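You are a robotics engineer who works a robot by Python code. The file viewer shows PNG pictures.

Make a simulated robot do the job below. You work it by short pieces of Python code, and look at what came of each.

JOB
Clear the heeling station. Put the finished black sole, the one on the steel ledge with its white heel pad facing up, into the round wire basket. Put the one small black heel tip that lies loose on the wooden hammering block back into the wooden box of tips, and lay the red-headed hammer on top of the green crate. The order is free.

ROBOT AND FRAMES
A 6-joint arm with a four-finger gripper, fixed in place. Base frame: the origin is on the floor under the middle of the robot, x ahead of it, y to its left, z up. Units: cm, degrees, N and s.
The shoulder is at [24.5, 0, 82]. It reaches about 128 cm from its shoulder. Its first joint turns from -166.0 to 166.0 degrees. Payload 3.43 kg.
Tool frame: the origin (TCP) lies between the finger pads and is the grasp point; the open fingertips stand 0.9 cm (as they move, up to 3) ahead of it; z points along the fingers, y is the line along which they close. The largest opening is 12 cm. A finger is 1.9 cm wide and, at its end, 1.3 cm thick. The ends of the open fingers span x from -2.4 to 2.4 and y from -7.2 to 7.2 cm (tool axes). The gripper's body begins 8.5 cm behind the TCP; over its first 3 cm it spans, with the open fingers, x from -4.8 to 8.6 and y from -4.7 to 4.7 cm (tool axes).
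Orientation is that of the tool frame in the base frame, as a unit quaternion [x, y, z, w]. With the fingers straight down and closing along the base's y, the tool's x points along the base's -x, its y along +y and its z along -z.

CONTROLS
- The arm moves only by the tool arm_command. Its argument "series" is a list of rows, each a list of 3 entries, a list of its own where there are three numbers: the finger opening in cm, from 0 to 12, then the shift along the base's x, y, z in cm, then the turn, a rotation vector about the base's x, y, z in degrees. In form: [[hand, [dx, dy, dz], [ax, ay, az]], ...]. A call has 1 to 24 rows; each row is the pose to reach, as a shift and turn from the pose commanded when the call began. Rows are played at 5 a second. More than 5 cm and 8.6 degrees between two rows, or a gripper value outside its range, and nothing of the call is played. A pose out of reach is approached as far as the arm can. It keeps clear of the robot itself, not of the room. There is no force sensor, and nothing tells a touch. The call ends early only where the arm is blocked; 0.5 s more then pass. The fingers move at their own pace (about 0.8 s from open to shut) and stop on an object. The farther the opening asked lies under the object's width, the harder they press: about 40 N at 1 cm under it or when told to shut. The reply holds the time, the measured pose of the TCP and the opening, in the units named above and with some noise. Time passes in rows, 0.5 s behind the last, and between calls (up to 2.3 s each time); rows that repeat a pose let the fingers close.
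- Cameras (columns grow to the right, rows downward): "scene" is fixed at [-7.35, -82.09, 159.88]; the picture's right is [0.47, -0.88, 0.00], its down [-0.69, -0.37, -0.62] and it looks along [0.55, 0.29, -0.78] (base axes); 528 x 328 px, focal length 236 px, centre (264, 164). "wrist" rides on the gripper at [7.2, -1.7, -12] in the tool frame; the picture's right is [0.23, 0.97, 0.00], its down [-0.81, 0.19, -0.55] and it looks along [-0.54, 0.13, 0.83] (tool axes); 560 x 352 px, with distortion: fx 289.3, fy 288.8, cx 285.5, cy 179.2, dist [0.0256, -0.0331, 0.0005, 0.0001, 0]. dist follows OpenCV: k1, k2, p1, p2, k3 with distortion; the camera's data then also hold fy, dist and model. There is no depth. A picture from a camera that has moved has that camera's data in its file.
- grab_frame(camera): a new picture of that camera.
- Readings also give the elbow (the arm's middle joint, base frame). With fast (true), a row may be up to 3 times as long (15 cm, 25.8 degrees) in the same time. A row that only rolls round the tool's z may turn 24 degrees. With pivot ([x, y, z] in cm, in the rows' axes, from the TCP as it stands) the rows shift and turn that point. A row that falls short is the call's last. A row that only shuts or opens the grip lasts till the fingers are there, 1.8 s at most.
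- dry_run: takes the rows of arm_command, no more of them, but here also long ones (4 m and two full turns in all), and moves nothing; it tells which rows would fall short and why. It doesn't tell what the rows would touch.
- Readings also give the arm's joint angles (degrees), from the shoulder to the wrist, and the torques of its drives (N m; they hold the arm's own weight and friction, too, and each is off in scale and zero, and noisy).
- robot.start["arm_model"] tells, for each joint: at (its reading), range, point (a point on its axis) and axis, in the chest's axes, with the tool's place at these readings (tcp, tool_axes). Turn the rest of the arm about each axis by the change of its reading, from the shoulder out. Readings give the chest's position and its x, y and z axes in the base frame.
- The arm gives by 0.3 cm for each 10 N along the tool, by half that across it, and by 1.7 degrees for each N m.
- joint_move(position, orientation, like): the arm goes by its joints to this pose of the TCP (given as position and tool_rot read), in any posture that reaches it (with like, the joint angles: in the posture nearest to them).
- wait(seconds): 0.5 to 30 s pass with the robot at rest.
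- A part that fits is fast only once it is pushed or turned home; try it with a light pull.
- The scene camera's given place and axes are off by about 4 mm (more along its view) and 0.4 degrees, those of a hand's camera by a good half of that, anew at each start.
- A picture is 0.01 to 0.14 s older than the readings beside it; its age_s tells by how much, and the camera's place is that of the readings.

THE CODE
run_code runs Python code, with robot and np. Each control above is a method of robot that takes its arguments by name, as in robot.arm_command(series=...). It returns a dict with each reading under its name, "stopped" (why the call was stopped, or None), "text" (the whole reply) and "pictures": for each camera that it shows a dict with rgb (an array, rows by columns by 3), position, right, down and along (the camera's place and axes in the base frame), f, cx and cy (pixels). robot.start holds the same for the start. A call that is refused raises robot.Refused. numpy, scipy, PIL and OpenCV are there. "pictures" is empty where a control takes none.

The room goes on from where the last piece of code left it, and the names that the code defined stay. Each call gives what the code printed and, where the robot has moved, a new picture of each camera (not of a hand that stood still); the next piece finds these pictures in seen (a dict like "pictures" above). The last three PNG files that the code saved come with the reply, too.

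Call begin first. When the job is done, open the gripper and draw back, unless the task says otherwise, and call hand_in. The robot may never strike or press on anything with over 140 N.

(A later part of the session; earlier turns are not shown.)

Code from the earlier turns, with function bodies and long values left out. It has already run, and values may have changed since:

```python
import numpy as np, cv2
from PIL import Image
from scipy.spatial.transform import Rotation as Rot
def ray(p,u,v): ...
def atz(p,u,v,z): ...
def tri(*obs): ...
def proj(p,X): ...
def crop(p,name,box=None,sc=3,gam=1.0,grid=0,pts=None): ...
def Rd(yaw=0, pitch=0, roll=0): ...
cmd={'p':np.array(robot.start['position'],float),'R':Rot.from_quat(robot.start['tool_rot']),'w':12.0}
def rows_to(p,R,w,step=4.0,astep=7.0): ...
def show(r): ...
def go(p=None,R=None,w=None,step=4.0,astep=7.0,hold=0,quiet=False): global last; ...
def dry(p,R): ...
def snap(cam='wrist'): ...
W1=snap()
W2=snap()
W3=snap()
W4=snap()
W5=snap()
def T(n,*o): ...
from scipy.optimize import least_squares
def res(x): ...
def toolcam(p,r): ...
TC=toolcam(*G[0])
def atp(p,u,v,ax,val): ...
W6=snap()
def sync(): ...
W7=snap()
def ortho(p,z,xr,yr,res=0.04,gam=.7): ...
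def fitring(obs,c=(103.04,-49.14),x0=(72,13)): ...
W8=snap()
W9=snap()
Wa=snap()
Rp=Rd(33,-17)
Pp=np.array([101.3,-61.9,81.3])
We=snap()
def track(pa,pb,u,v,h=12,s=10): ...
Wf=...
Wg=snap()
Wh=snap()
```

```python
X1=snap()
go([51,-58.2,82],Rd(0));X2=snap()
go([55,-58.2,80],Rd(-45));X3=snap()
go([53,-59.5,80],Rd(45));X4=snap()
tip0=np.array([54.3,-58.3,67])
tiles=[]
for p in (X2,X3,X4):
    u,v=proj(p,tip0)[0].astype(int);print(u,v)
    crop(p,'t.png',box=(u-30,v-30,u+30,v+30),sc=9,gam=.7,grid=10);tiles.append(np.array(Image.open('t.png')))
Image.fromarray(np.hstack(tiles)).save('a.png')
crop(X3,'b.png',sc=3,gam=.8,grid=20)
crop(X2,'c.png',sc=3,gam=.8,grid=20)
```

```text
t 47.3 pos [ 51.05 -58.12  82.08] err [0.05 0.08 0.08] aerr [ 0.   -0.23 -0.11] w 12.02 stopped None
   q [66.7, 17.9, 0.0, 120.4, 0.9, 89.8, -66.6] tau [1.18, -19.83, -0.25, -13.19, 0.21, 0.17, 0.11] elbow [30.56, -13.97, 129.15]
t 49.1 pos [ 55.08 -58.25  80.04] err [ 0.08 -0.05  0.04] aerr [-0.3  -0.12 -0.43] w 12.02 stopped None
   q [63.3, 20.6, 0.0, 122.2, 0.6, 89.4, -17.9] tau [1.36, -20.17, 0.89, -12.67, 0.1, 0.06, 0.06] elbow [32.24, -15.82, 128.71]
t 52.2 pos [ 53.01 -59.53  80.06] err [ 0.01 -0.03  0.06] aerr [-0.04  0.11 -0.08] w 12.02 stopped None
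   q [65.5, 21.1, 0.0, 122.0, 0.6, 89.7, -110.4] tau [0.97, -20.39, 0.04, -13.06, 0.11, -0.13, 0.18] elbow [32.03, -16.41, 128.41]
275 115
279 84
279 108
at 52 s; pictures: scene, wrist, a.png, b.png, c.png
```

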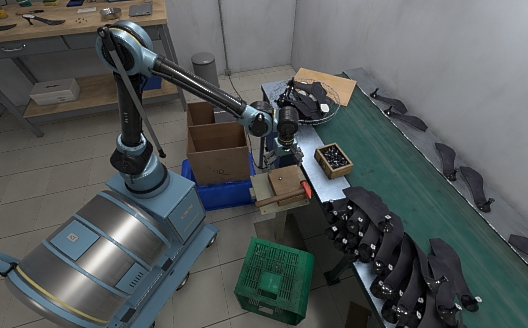

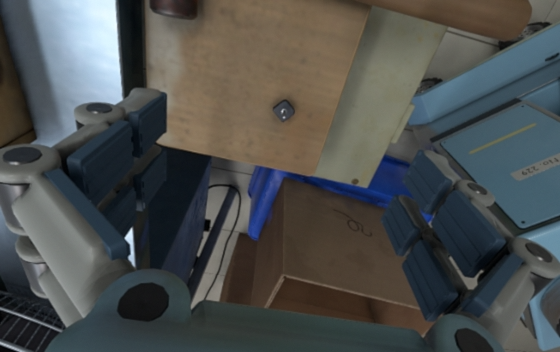

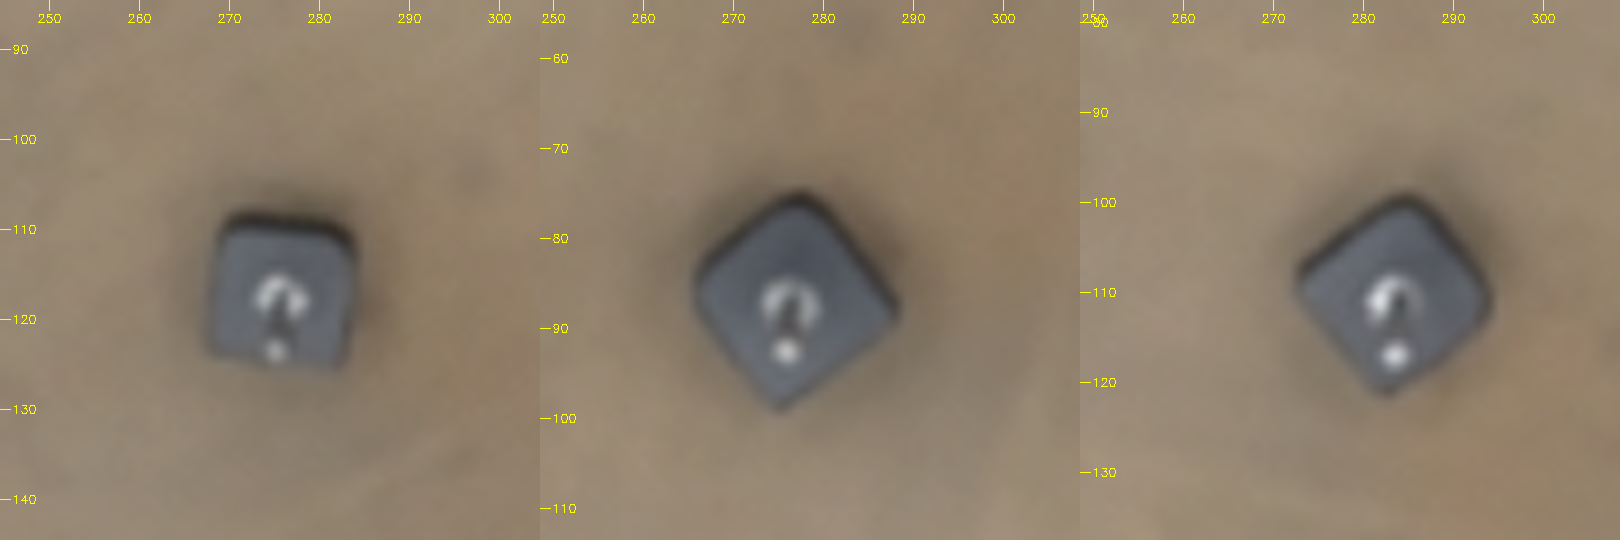

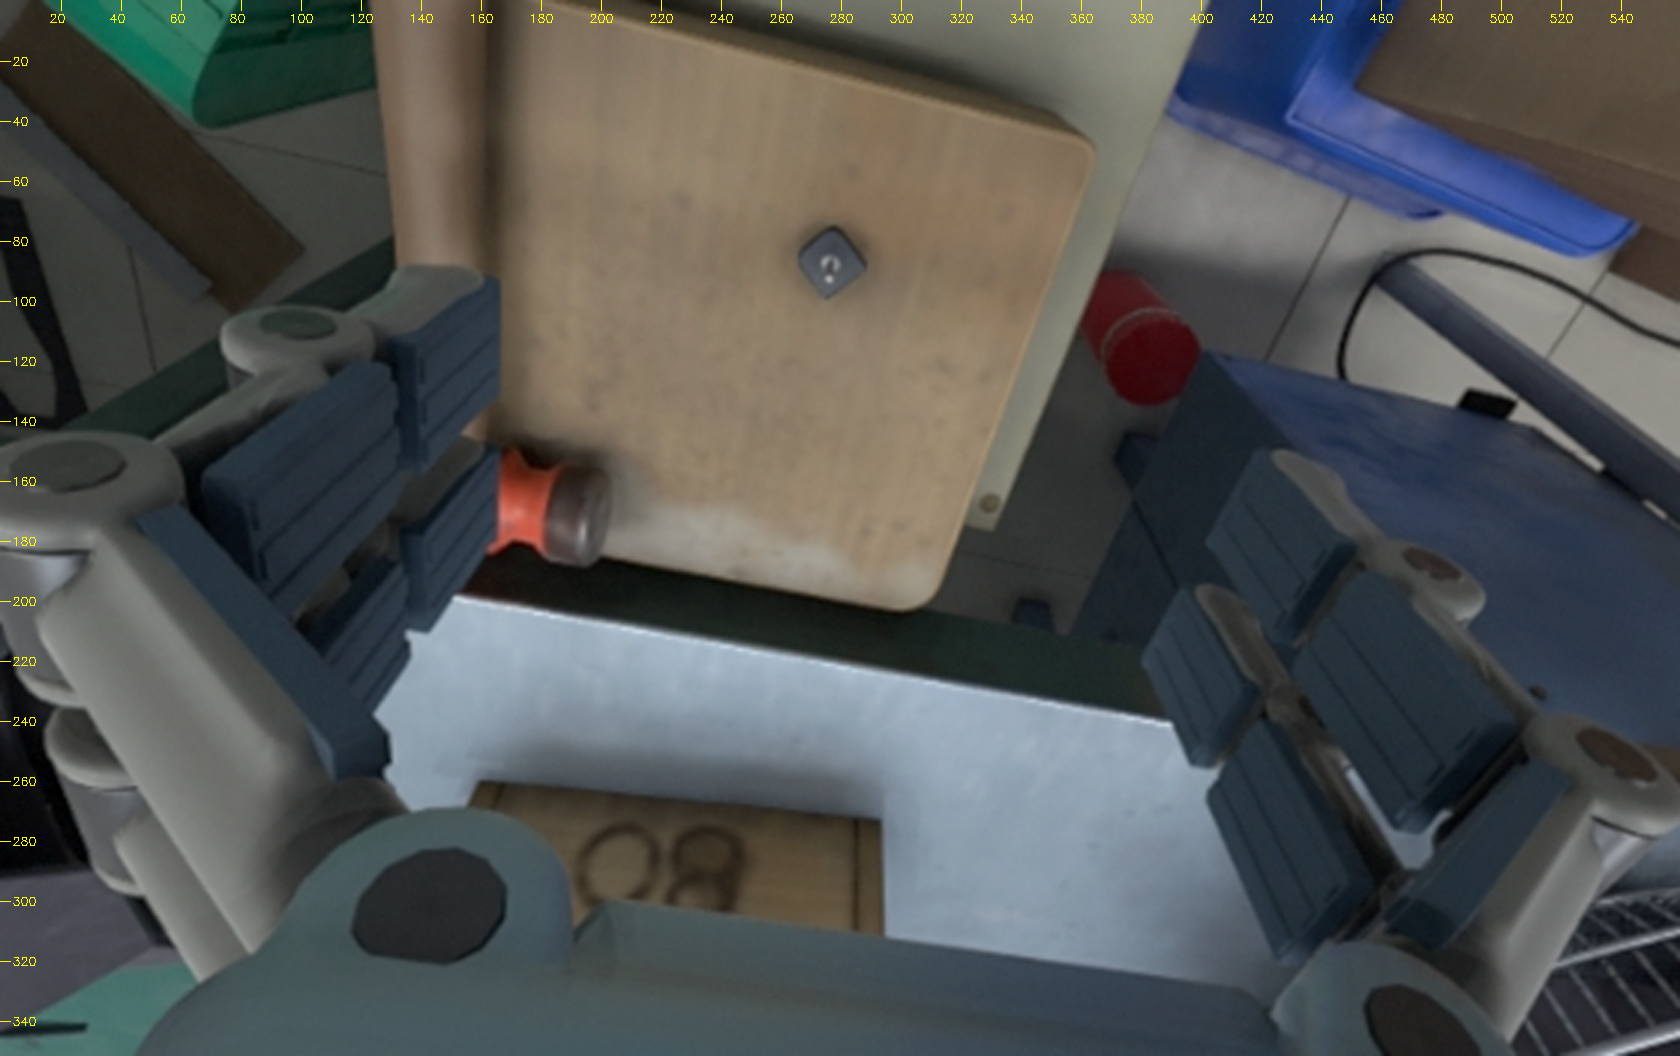

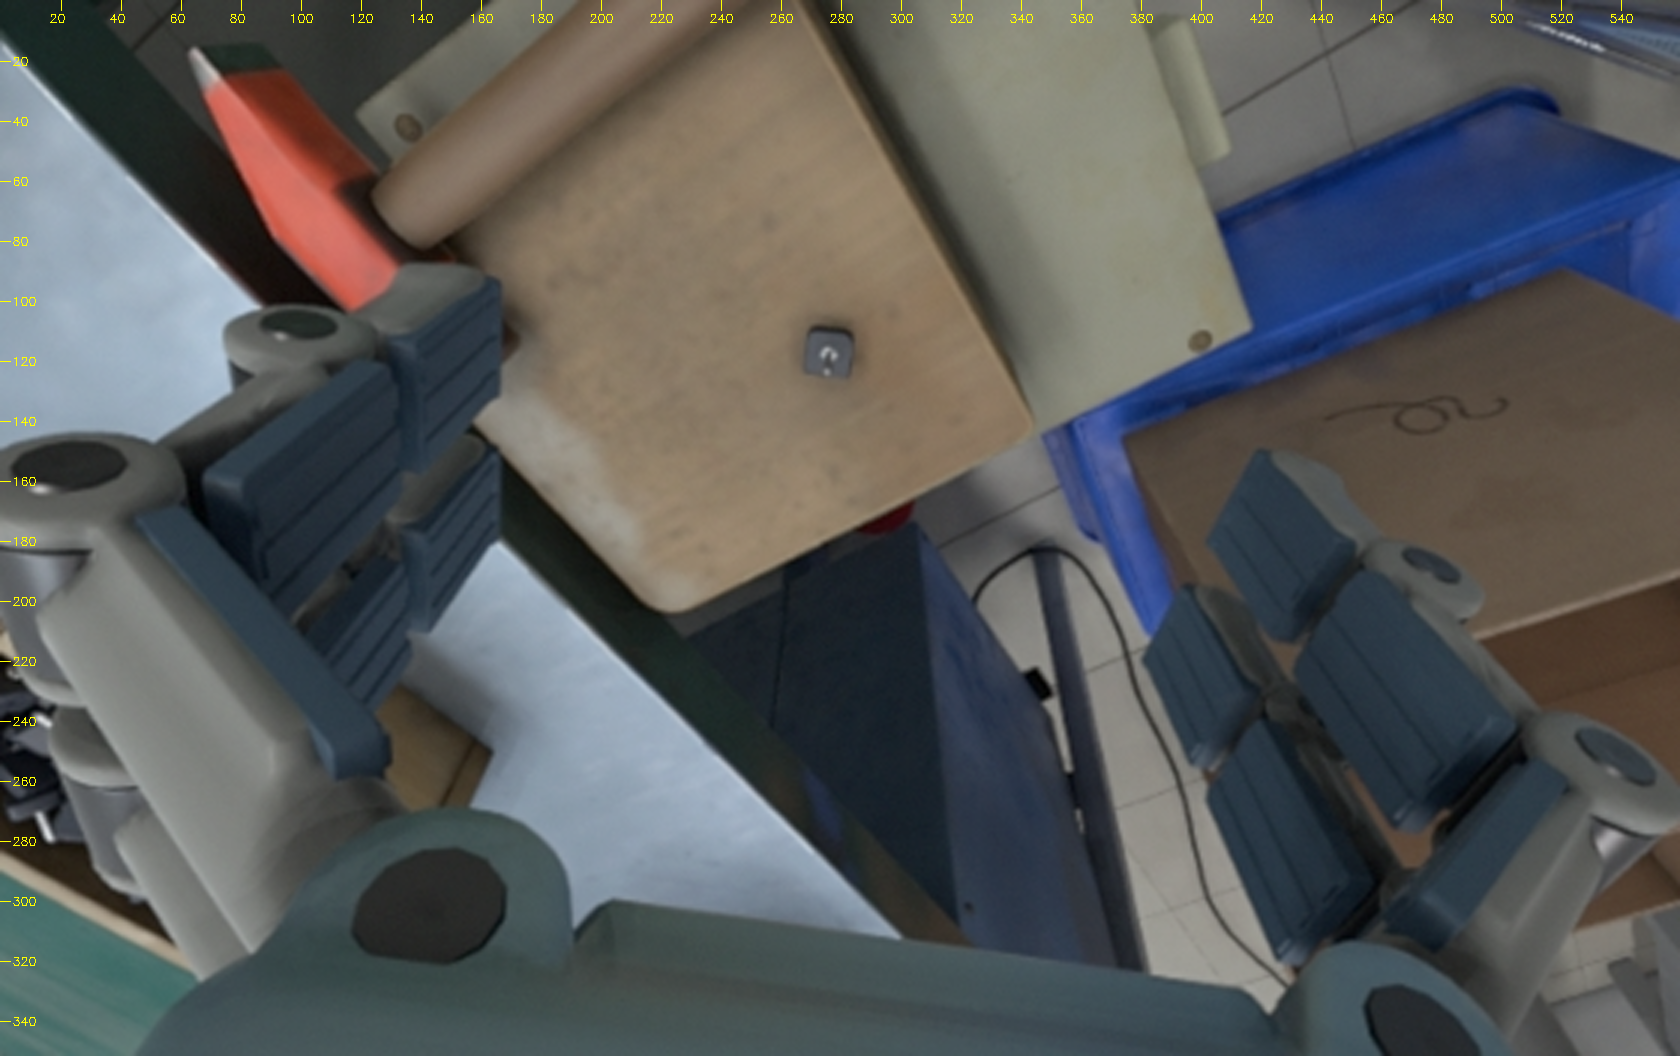

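```python
T('base',(X2,275.8,117.8),(X3,276.2,87.8),(X4,283.7,110.8))
T('pintop',(X2,275.3,123.5),(X3,275.9,92.5),(X4,283.5,117))
go([48,-58.3,75],Rd(0));X5=snap()
go([53,-58.3,75],Rd(0));X6=snap()
go([54.3,-54,76],Rd(-90));X7=snap()
tiles=[]
for p in (X5,X6,X7):
    u,v=proj(p,tip0)[0].astype(int);print(u,v)
    crop(p,'t.png',box=(u-30,v-25,u+30,v+35),sc=9,gam=.7,grid=10);tiles.append(np.array(Image.open('t.png')))
Image.fromarray(np.hstack(tiles)).save('a.png')
crop(X7,'b.png',sc=3,gam=.8,grid=20)
```

```text
base [ 53.89 -58.38  68.59] [0.09 0.13 0.11]
pintop [ 53.91 -58.36  69.91] [0.07 0.1  0.09]
t 53.9 pos [ 48.   -58.3   74.96] err [ 0.    0.   -0.04] aerr [ 0.   -0.23 -0.46] w 12.02 stopped None
   q [69.3, 21.7, 0.0, 129.8, 1.0, 89.6, -68.8] tau [0.43, -19.66, 0.23, -11.71, 0.08, 0.26, 0.07] elbow [31.16, -17.3, 128.55]
t 54.8 pos [ 52.95 -58.36  74.97] err [-0.05 -0.06 -0.03] aerr [ 0.11 -0.11 -0.34] w 12.02 stopped None
   q [65.0, 23.5, 0.0, 128.8, 0.8, 89.7, -64.7] tau [1.12, -20.41, 0.01, -12.01, 0.09, 0.02, 0.12] elbow [32.85, -17.89, 127.53]
t 57.7 pos [ 54.32 -53.92  76.14] err [0.02 0.08 0.14] aerr [-0.24 -0.08 -0.49] w 12.02 stopped None
   q [62.2, 19.4, 0.0, 129.0, 0.6, 89.4, 28.2] tau [0.47, -19.44, -0.03, -12.26, 0.17, 0.11, -0.03] elbow [32.26, -14.51, 129.34]
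269 181
281 128
274 154
at 58 s; pictures: scene, wrist, t.png, a.png, b.png
```

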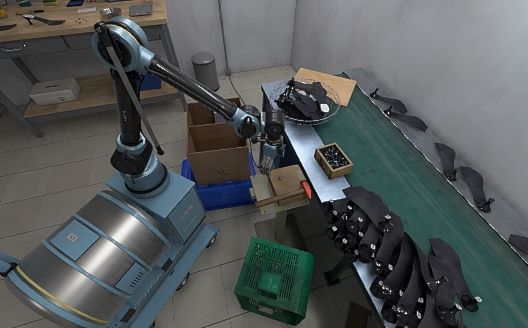

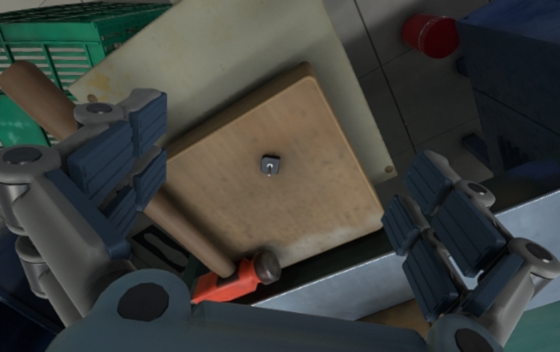

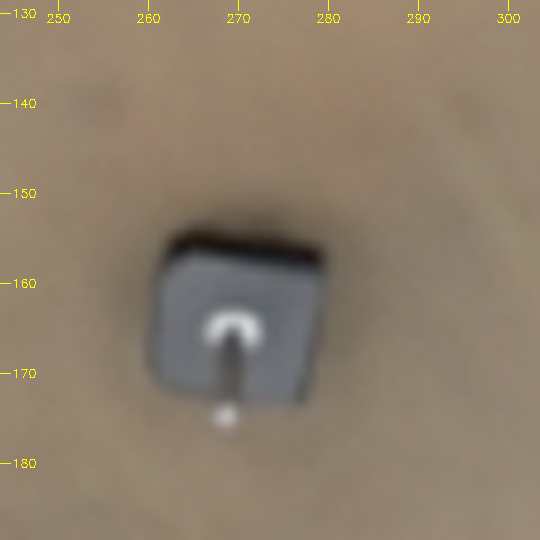

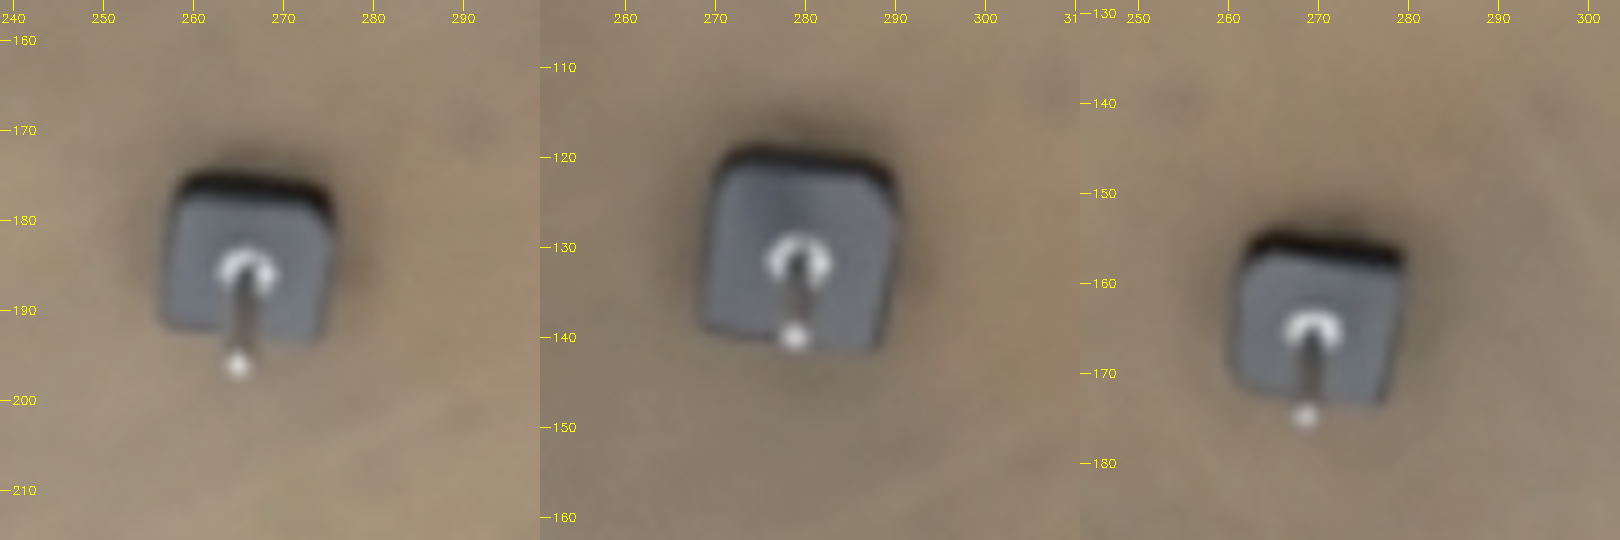

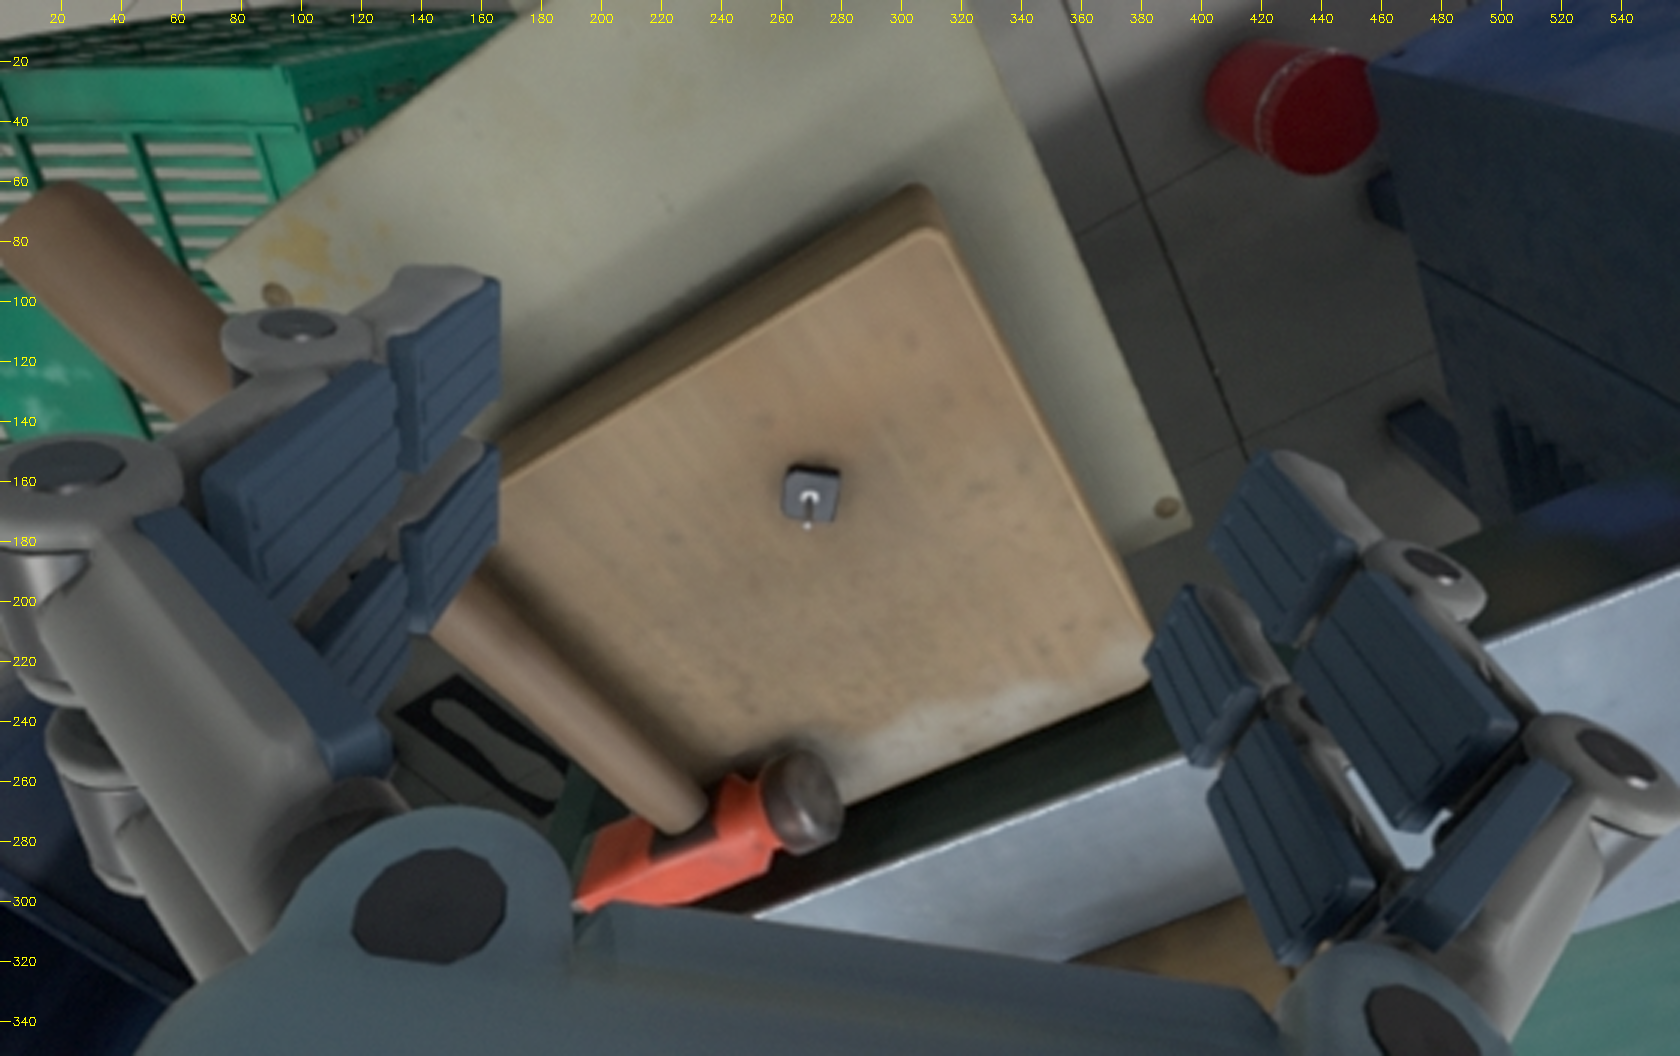

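```python
obsB=[(X2,275.8,117.8),(X3,276.2,87.8),(X4,283.7,110.8),(X5,266,186),(X6,279.3,131.7),(X7,269.5,165.7)]
obsP=[(X2,275.3,123.5),(X3,275.9,92.5),(X4,283.5,117),(X5,265,196),(X6,278.8,140),(X7,268.6,174.7)]
obsD=[(W1,212.3,239.5),(W2,235.2,168.7),(W3,193,67.5),(W5,333.5,138),(W8,286,53),(W9,284.3,94.3),(Wa,288,160)]
obsL=[(W2,173,189),(W4,174.5,55.5),(W5,249.5,164.3),(W6,204.3,46),(W7,201.3,33.5),(W8,261.5,153.5),(W9,256,200.5),(Wa,249.3,263.3)]
obsR=[(W1,186.7,240.7),(W2,202.7,177.5),(W3,162.7,89.3),(W4,208,28.2),(W5,287.8,150.5),(W6,249.7,10.7),(W8,271.3,110.5),(W9,267.3,156.7),(Wa,263.2,223)]
feats=[obsB,obsP,obsD,obsL,obsR]
for o in feats:T('f',*o)
def corr(p,x):
    A=np.stack([p['right'],p['down'],p['along']],1);q=dict(p)
    q['position']=p['position']+A@x[:3];B=A@Rot.from_rotvec(x[3:6],degrees=True).as_matrix()
    q['right'],q['down'],q['along']=B.T;return q
def res(x):
    out=list(x[:3]/.25)+list(x[3:6]/.25)
    for i,o in enumerate(feats):
        for p,u,v in o: out+=list((proj(corr(p,x),x[6+3*i:9+3*i])[0]-[u,v])/0.9)
    return np.array(out)
f=least_squares(res,np.r_[np.zeros(6),np.concatenate([tri(*o)[0] for o in feats])])
HE=f.x[:6];print(HE,f.x[6:].reshape(-1,3),np.sqrt((f.fun[6:]**2).mean())*.9)
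print('sd',np.sqrt(np.diag(np.linalg.inv(f.jac.T@f.jac)))[:12])
C=lambda p:corr(p,HE)
# block top by plane sweep
def rect(p,z,xr,yr,res=.05):
    xs=np.arange(xr[0],xr[1],res);ys=np.arange(yr[1],yr[0],-res)
    X,Y=np.meshgrid(xs,ys);P=np.stack([X.ravel(),Y.ravel(),np.full(X.size,z)],1)
    uv=proj(p,P).astype(np.float32).reshape(X.shape+(2,))
    g=cv2.remap(cv2.cvtColor(p['rgb'],cv2.COLOR_RGB2GRAY).astype(np.float32),uv[...,0],uv[...,1],cv2.INTER_CUBIC)
    return cv2.GaussianBlur(g,(0,0),1.5)-cv2.GaussianBlur(g,(0,0),10)
for z in np.arange(67.2,68.9,.2):
    ims=[rect(C(p),z,(52,58),(-65,-60)) for p in (X2,X3,X4,X5,X6,X7)]
    M=np.corrcoef([i.ravel() for i in ims]);print('%.1f %.3f'%(z,(M.sum()-6)/30))
Image.fromarray(np.hstack([ortho(C(p),68.55,(52,56),(-60.4,-56.4),res=.008) for p in (X6,X7,X3)])).save('a.png')
```

```text
f [ 53.91 -58.47  68.5 ] [0.18 0.12 0.12 0.21 0.04 0.14]
f [ 53.92 -58.46  69.81] [0.17 0.11 0.12 0.22 0.05 0.13]
f [ 78.38 -63.92  76.68] [0.16 0.07 0.22 0.14 0.1  0.13 0.18]
f [ 89.29 -74.74  70.39] [0.11 0.06 0.06 0.07 0.12 0.08 0.06 0.18]
f [ 83.74 -69.24  73.  ] [0.15 0.03 0.27 0.05 0.08 0.02 0.1  0.11 0.18]
[ 0.   -0.14 -0.06  0.1  -0.17 -0.18] [[ 53.89 -58.56  68.13]
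 [ 53.89 -58.55  69.46]
 [ 78.16 -64.02  76.71]
 [ 89.2  -74.95  70.13]
 [ 83.58 -69.39  72.92]] 0.7053095543552743
sd [0.06 0.15 0.21 0.1  0.11 0.12 0.04 0.04 0.28 0.04 0.04 0.28]
67.2 0.381
67.4 0.489
67.6 0.587
67.8 0.564
68.0 0.435
68.2 0.281
68.4 0.164
68.6 0.098
68.8 0.065
at 58 s; pictures: a.png
```

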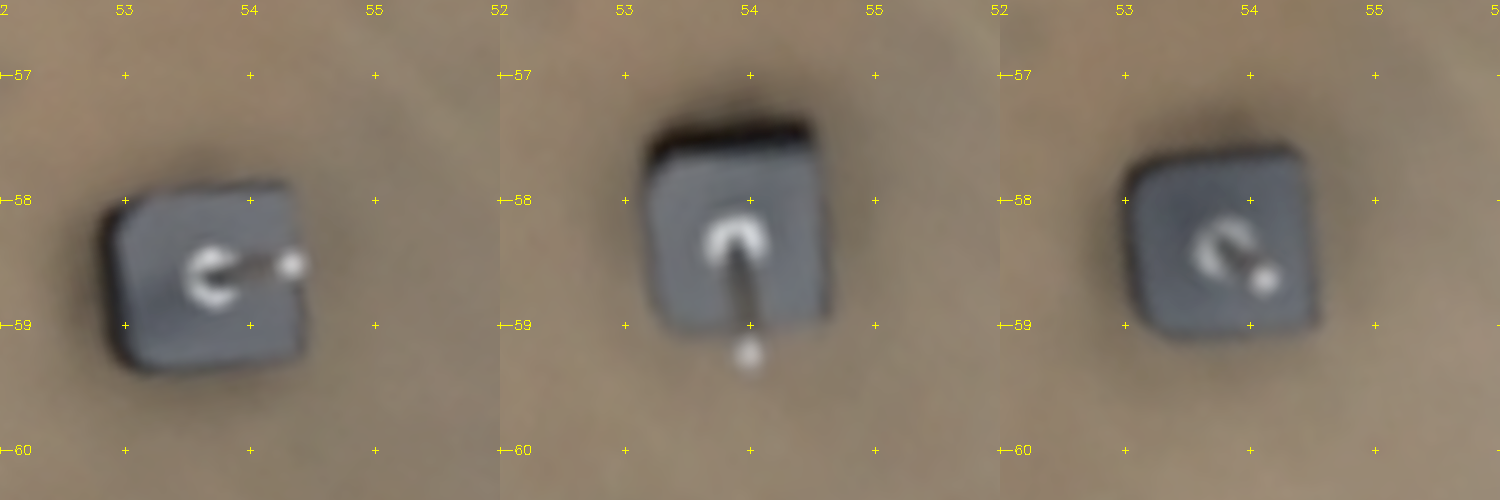

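```python
tip=np.array([53.89,-58.55,68.13]);Rt=Rd(5)
Pt=tip-Rt.apply([1.45,0,0])
go([54.5,-57,78],Rd(-45),w=3)
go([Pt[0],Pt[1],77],Rt,w=3)
go([Pt[0],Pt[1],73.5],Rt,step=1.5)
r=go([Pt[0],Pt[1],71.6],Rt,step=.7,hold=1)
Y1=snap();crop(Y1,'a.png',box=(200,50,400,250),sc=6,gam=.6,grid=10,pts=proj(C(Y1),[tip,tip+[0,0,1.33]]))
```

```text
t 59.7 pos [ 54.47 -56.85  77.92] err [-0.03  0.15 -0.08] aerr [-0.07 -0.47 -0.18] w 2.97 stopped None
   q [63.4, 20.7, 0.0, 125.3, 0.8, 89.4, -18.2] tau [0.51, -19.13, -0.09, -13.34, -0.02, -0.03, 0.1] elbow [32.58, -15.48, 128.62]
t 61.6 pos [ 55.34 -58.44  77.14] err [ 0.01 -0.02  0.14] aerr [ 0.23 -0.1  -0.19] w 2.97 stopped None
   q [63.3, 23.0, 0.0, 125.6, 0.9, 89.8, -68.2] tau [1.17, -20.65, 0.35, -13.02, 0.14, 0.1, 0.09] elbow [33.38, -17.36, 127.8]
t 62.6 pos [ 55.26 -58.29  73.58] err [-0.07  0.13  0.08] aerr [ 0.   -0.11 -0.3 ] w 2.97 stopped None
   q [63.3, 25.5, 0.0, 129.8, 0.8, 89.7, -68.0] tau [0.85, -21.85, -0.26, -12.1, 0.15, 0.18, 0.14] elbow [34.28, -19.04, 127.03]
t 63.6 pos [ 55.26 -58.46  71.63] err [-0.07 -0.04  0.03] aerr [ 0.   -0.11 -0.3 ] w 2.97 stopped None
   q [63.2, 27.0, 0.0, 132.1, 0.8, 89.7, -68.0] tau [0.3, -21.9, -0.06, -11.85, 0.23, -0.04, 0.03] elbow [34.86, -20.16, 126.4]
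at 64 s; pictures: scene, wrist, a.png
```

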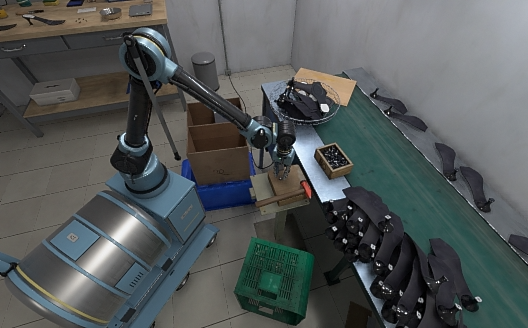

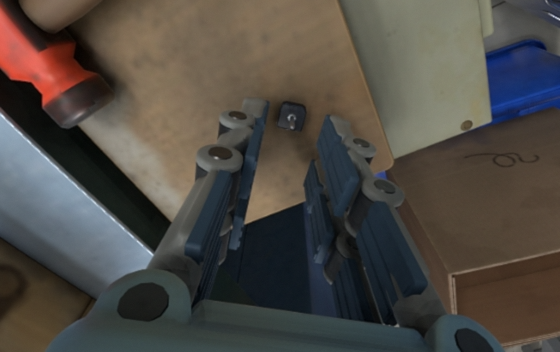

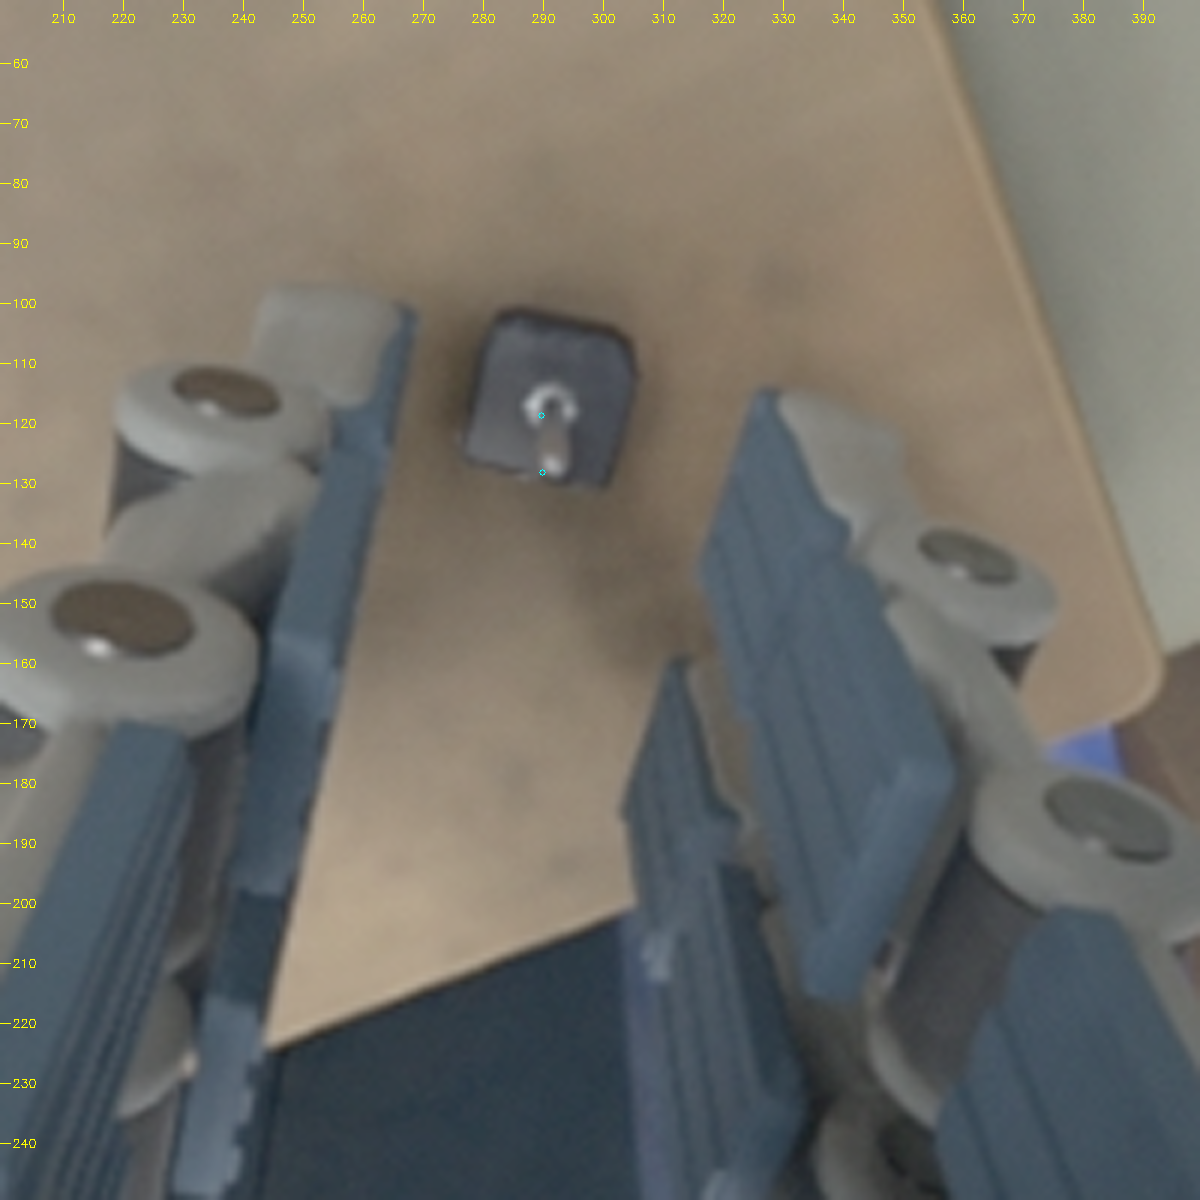

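```python
TCc=corr(TC,HE)
def fitpair(l,r_,w):
    f=least_squares(lambda x:np.r_[proj(TCc,[x[0],-w/2+x[2],x[1]])[0]-l,proj(TCc,[x[0],w/2+x[2],x[1]])[0]-r_],[2.3,2.5,0]);return f.x,f.fun
print(fitpair((269,101.5),(326.5,114.5),2.97),fitpair((166,93),(419,150),11.98),fitpair((218.7,94),(372,129.3),7.94),fitpair((250.7,95.3),(343.3,120.7),4.98))
def tq(n=4):
    return np.mean([robot.grab_frame(camera='scene')['joint torques'] for _ in range(n)],0)
try: print(tq())
except Exception as e: print(e)
prev=Y1
for z in (71.2,70.9,70.7,70.55,70.4):
    r=go([Pt[0],Pt[1],z],Rt,step=.5,quiet=True);p=snap()
    print(z,r['position'],r['joint torques'],track(Y1,p,291,117,h=16),track(Y1,p,240,115,h=10))
    if r['joint torques'][1]>-19.5: break
Y2=p;crop(Y2,'a.png',box=(200,50,400,250),sc=6,gam=.6,grid=10,pts=proj(C(Y2),[tip,tip+[0,0,1.33]]))
```

```text
(array([ 2.6 ,  2.11, -0.02]), array([ 0.04, -0.18, -0.04,  0.19])) (array([2.43, 0.6 , 0.04]), array([ 0.02, -0.09, -0.02,  0.11])) (array([2.41, 2.05, 0.02]), array([ 0.01, -0.04, -0.01,  0.05])) (array([2.45, 2.54, 0.03]), array([-0.42,  1.79,  0.43, -1.86]))
'joint torques'
71.2 [55.37, -58.41, 71.32] [1.2, -21.21, 0.18, -11.51, 0.13, 0.13, 0.12] (array([-0.25,  4.25]), 0.93) (array([0., 0.]), 1.0)
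70.9 [55.33, -58.34, 70.95] [1.08, -22.1, 0.12, -11.13, 0.09, 0.05, 0.12] (array([0.  , 4.25]), 0.88) (array([0., 0.]), 0.98)
70.7 [55.36, -58.33, 70.81] [1.03, -21.84, 0.03, -10.87, 0.13, 0.04, 0.17] (array([1.  , 6.25]), 0.86) (array([0., 0.]), 0.99)
70.55 [55.31, -58.39, 70.62] [1.32, -22.42, 0.29, -11.09, 0.05, 0.14, 0.1] (array([0.5, 8. ]), 0.79) (array([0.25, 0.  ]), 0.97)
70.4 [55.38, -58.46, 70.44] [0.68, -22.24, 0.39, -11.33, 0.09, 0.25, 0.06] (array([0.75, 9.5 ]), 0.79) (array([0.25, 0.  ]), 0.99)
at 66 s; pictures: scene, wrist, a.png
```

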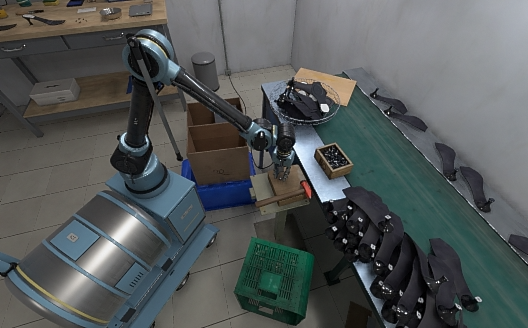

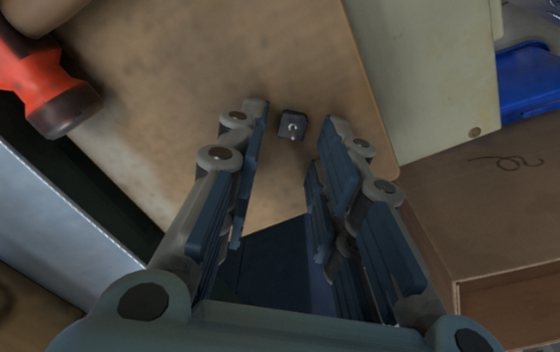

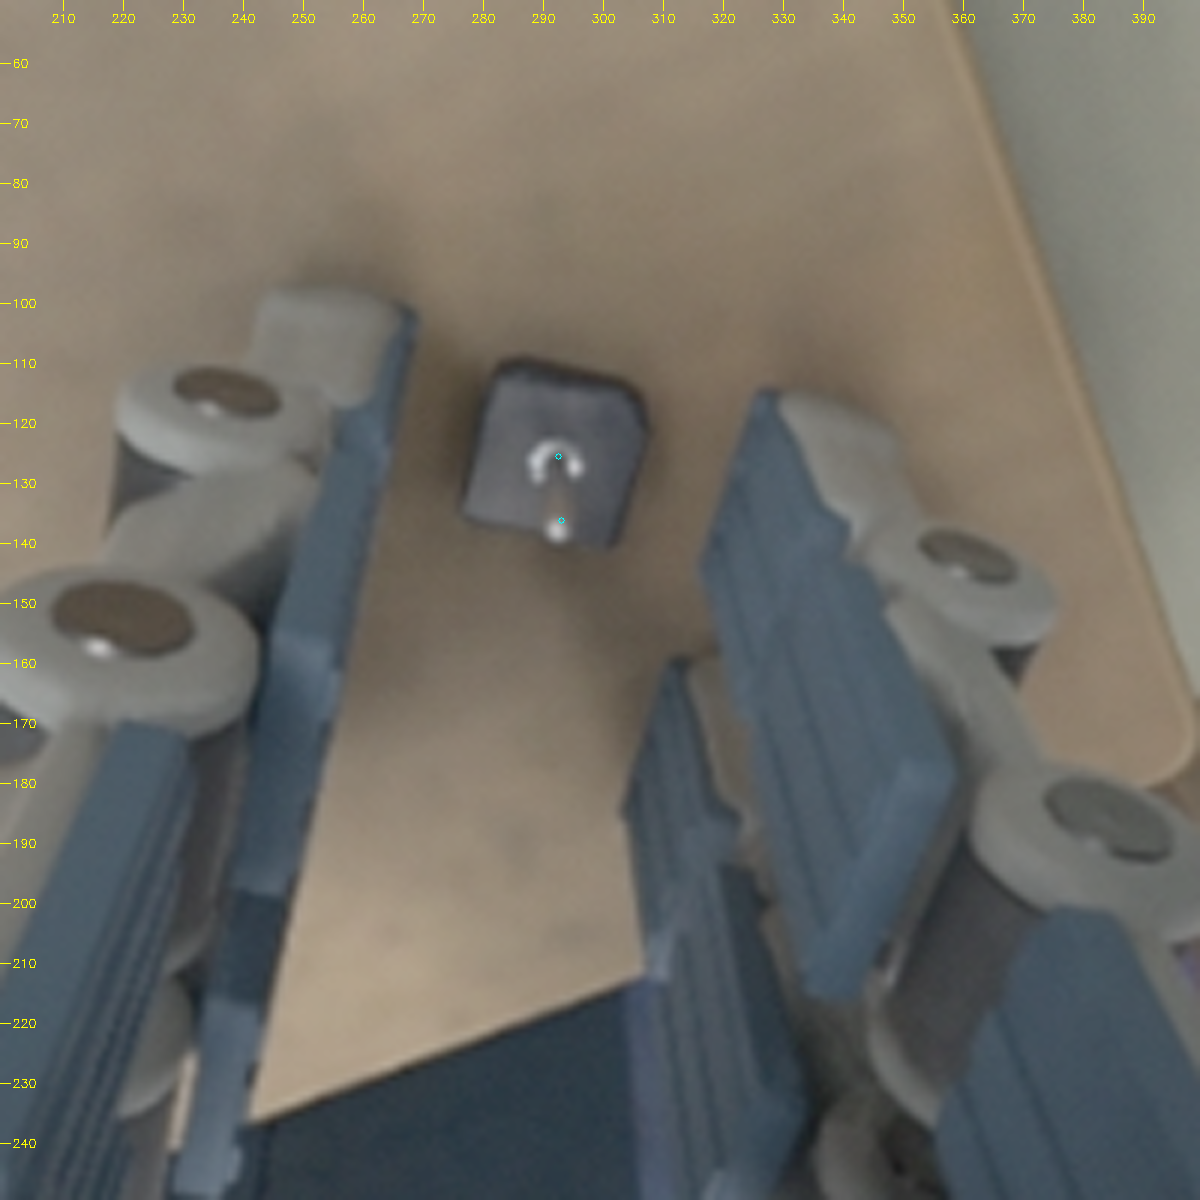

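```python
for z in (70.28,70.16,70.04,69.92,69.8,69.68):
    r=go([Pt[0],Pt[1],z],Rt,step=.5,quiet=True);p=snap()
    print(z,r['position'],r['joint torques'],track(Y2,p,292,126,h=16),track(Y2,p,370,180,h=8)[0],r['width'])
    if r['joint torques'][1]>-20.3: break
Y3=p;crop(Y3,'a.png',box=(200,50,400,250),sc=6,gam=.6,grid=10,pts=proj(C(Y3),[tip,tip+[0,0,1.33]]))
```

```text
70.28 [55.35, -58.21, 70.51] [1.88, -20.8, 0.35, -10.8, 0.06, -0.05, -0.02] (array([-0.5, -0.5]), 0.97) [0. 0.] 2.97
70.16 [55.35, -58.22, 70.51] [0.67, -20.56, 0.11, -9.88, -0.04, -0.28, 0.22] (array([-0.25, -0.25]), 0.97) [-0.25  0.  ] 2.97
70.04 [55.35, -58.21, 70.5] [1.1, -20.01, 0.32, -7.67, -0.08, 0.78, 0.14] (array([-0.25, -0.25]), 0.97) [-0.25  0.  ] 2.97
at 68 s; pictures: scene, wrist, a.png
```

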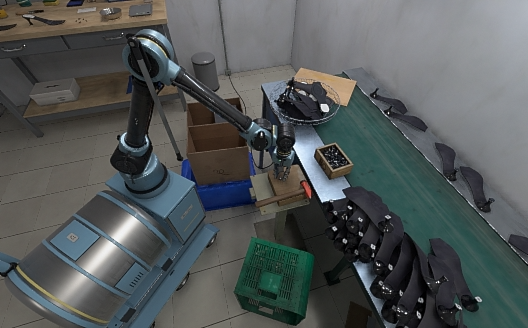

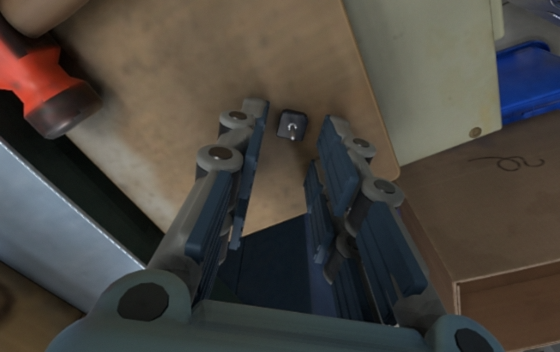

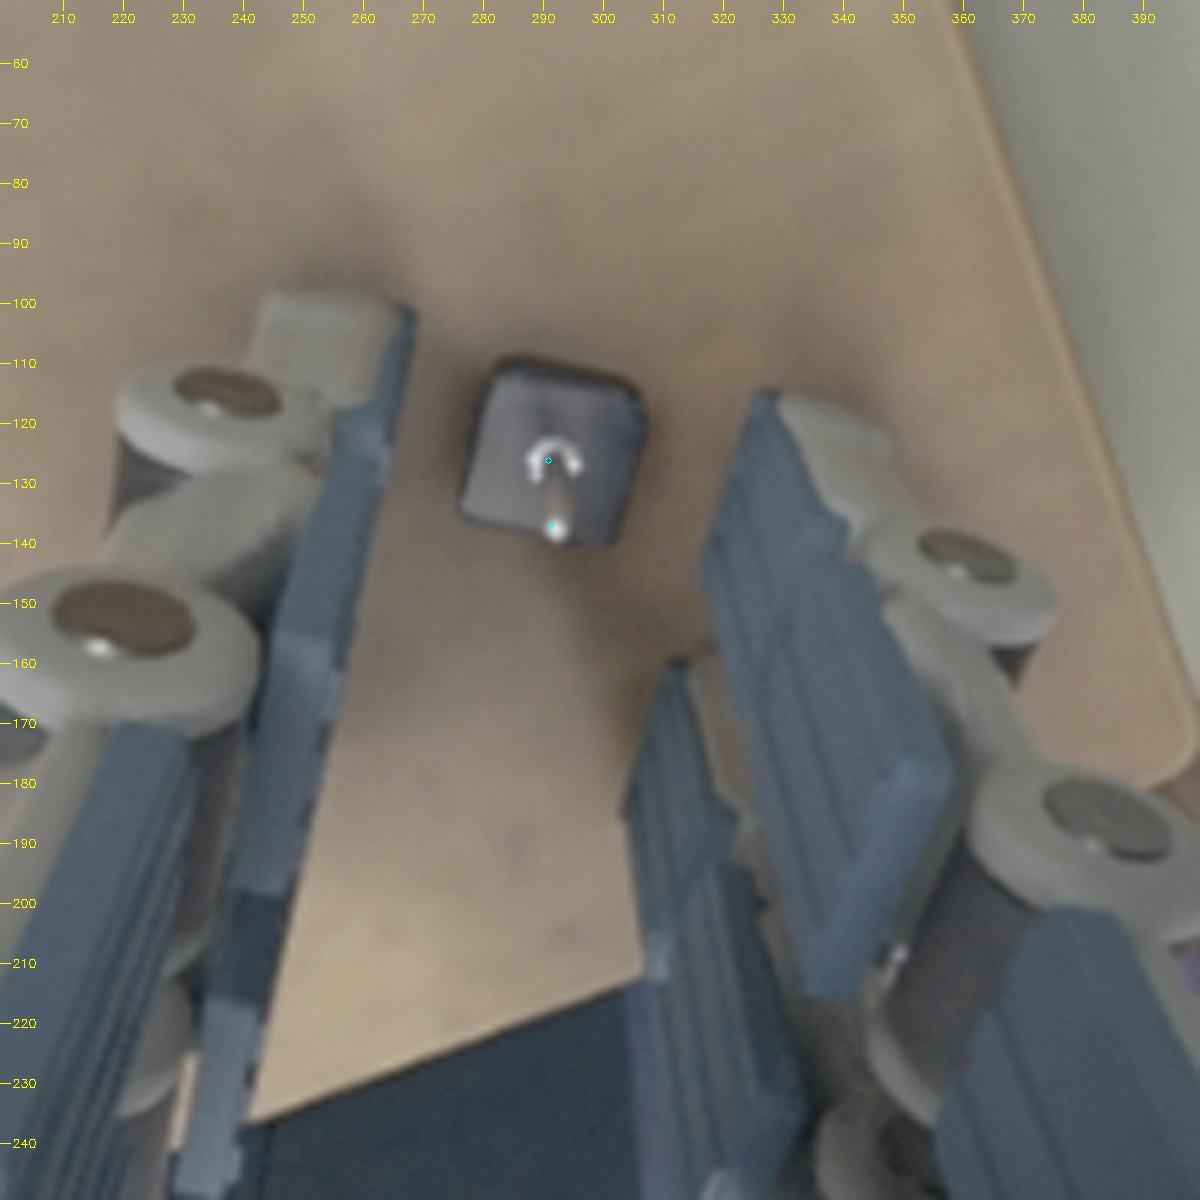

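```python
r=go([Pt[0],Pt[1],70.55],Rt,hold=1)
go(w=2.0,hold=1)
go(w=1.5,hold=1)
r=go(w=0.8,hold=3)
Y4=snap();crop(Y4,'a.png',box=(220,70,380,210),sc=6,gam=.6,grid=10)
r=go(cmd['p']+[0,0,2.5],step=.7)
Y5=snap();crop(Y5,'b.png',box=(220,70,380,210),sc=6,gam=.6,grid=10)
```

```text
t 68.4 pos [ 55.32 -58.33  70.5 ] err [-0.01  0.09 -0.05] aerr [ 0.   -0.11 -0.3 ] w 2.97 stopped None
   q [63.2, 27.9, 0.0, 133.4, 0.8, 89.7, -68.0] tau [1.34, -22.14, 0.51, -11.31, 0.04, -0.08, 0.09] elbow [35.07, -20.74, 126.0]
t 69.2 pos [ 55.53 -58.3   70.69] err [0.2  0.12 0.14] aerr [ 0.   -0.11 -0.3 ] w 1.99 stopped None
   q [63.1, 28.0, 0.0, 133.3, 0.8, 89.8, -67.9] tau [1.09, -21.94, 0.27, -11.79, 0.12, 0.0, 0.12] elbow [35.37, -20.81, 126.02]
t 70.4 pos [ 55.4  -58.36  70.58] err [0.07 0.06 0.03] aerr [-0.01  0.23 -0.3 ] w 1.53 stopped None
   q [63.1, 27.9, 0.0, 133.3, 0.7, 89.8, -67.9] tau [0.96, -21.87, 0.06, -11.47, 0.15, 0.17, 0.11] elbow [35.37, -20.81, 126.02]
t 71.6 pos [ 55.4  -58.4   70.59] err [0.07 0.02 0.04] aerr [-0.01  0.23 -0.3 ] w 1.53 stopped None
   q [63.1, 28.0, 0.0, 133.3, 0.6, 89.8, -67.8] tau [0.81, -21.73, -0.28, -10.92, 0.09, 0.05, 0.12] elbow [35.37, -20.81, 126.02]
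t 72.9 pos [ 55.37 -58.43  73.12] err [ 0.04 -0.01  0.07] aerr [-0.01  0.23 -0.3 ] w 1.53 stopped None
   q [63.1, 26.0, 0.0, 130.4, 0.6, 89.8, -67.9] tau [0.07, -21.41, 0.47, -11.63, -0.01, 0.02, 0.16] elbow [34.17, -19.37, 126.96]
at 73 s; pictures: scene, wrist, a.png, b.png
```

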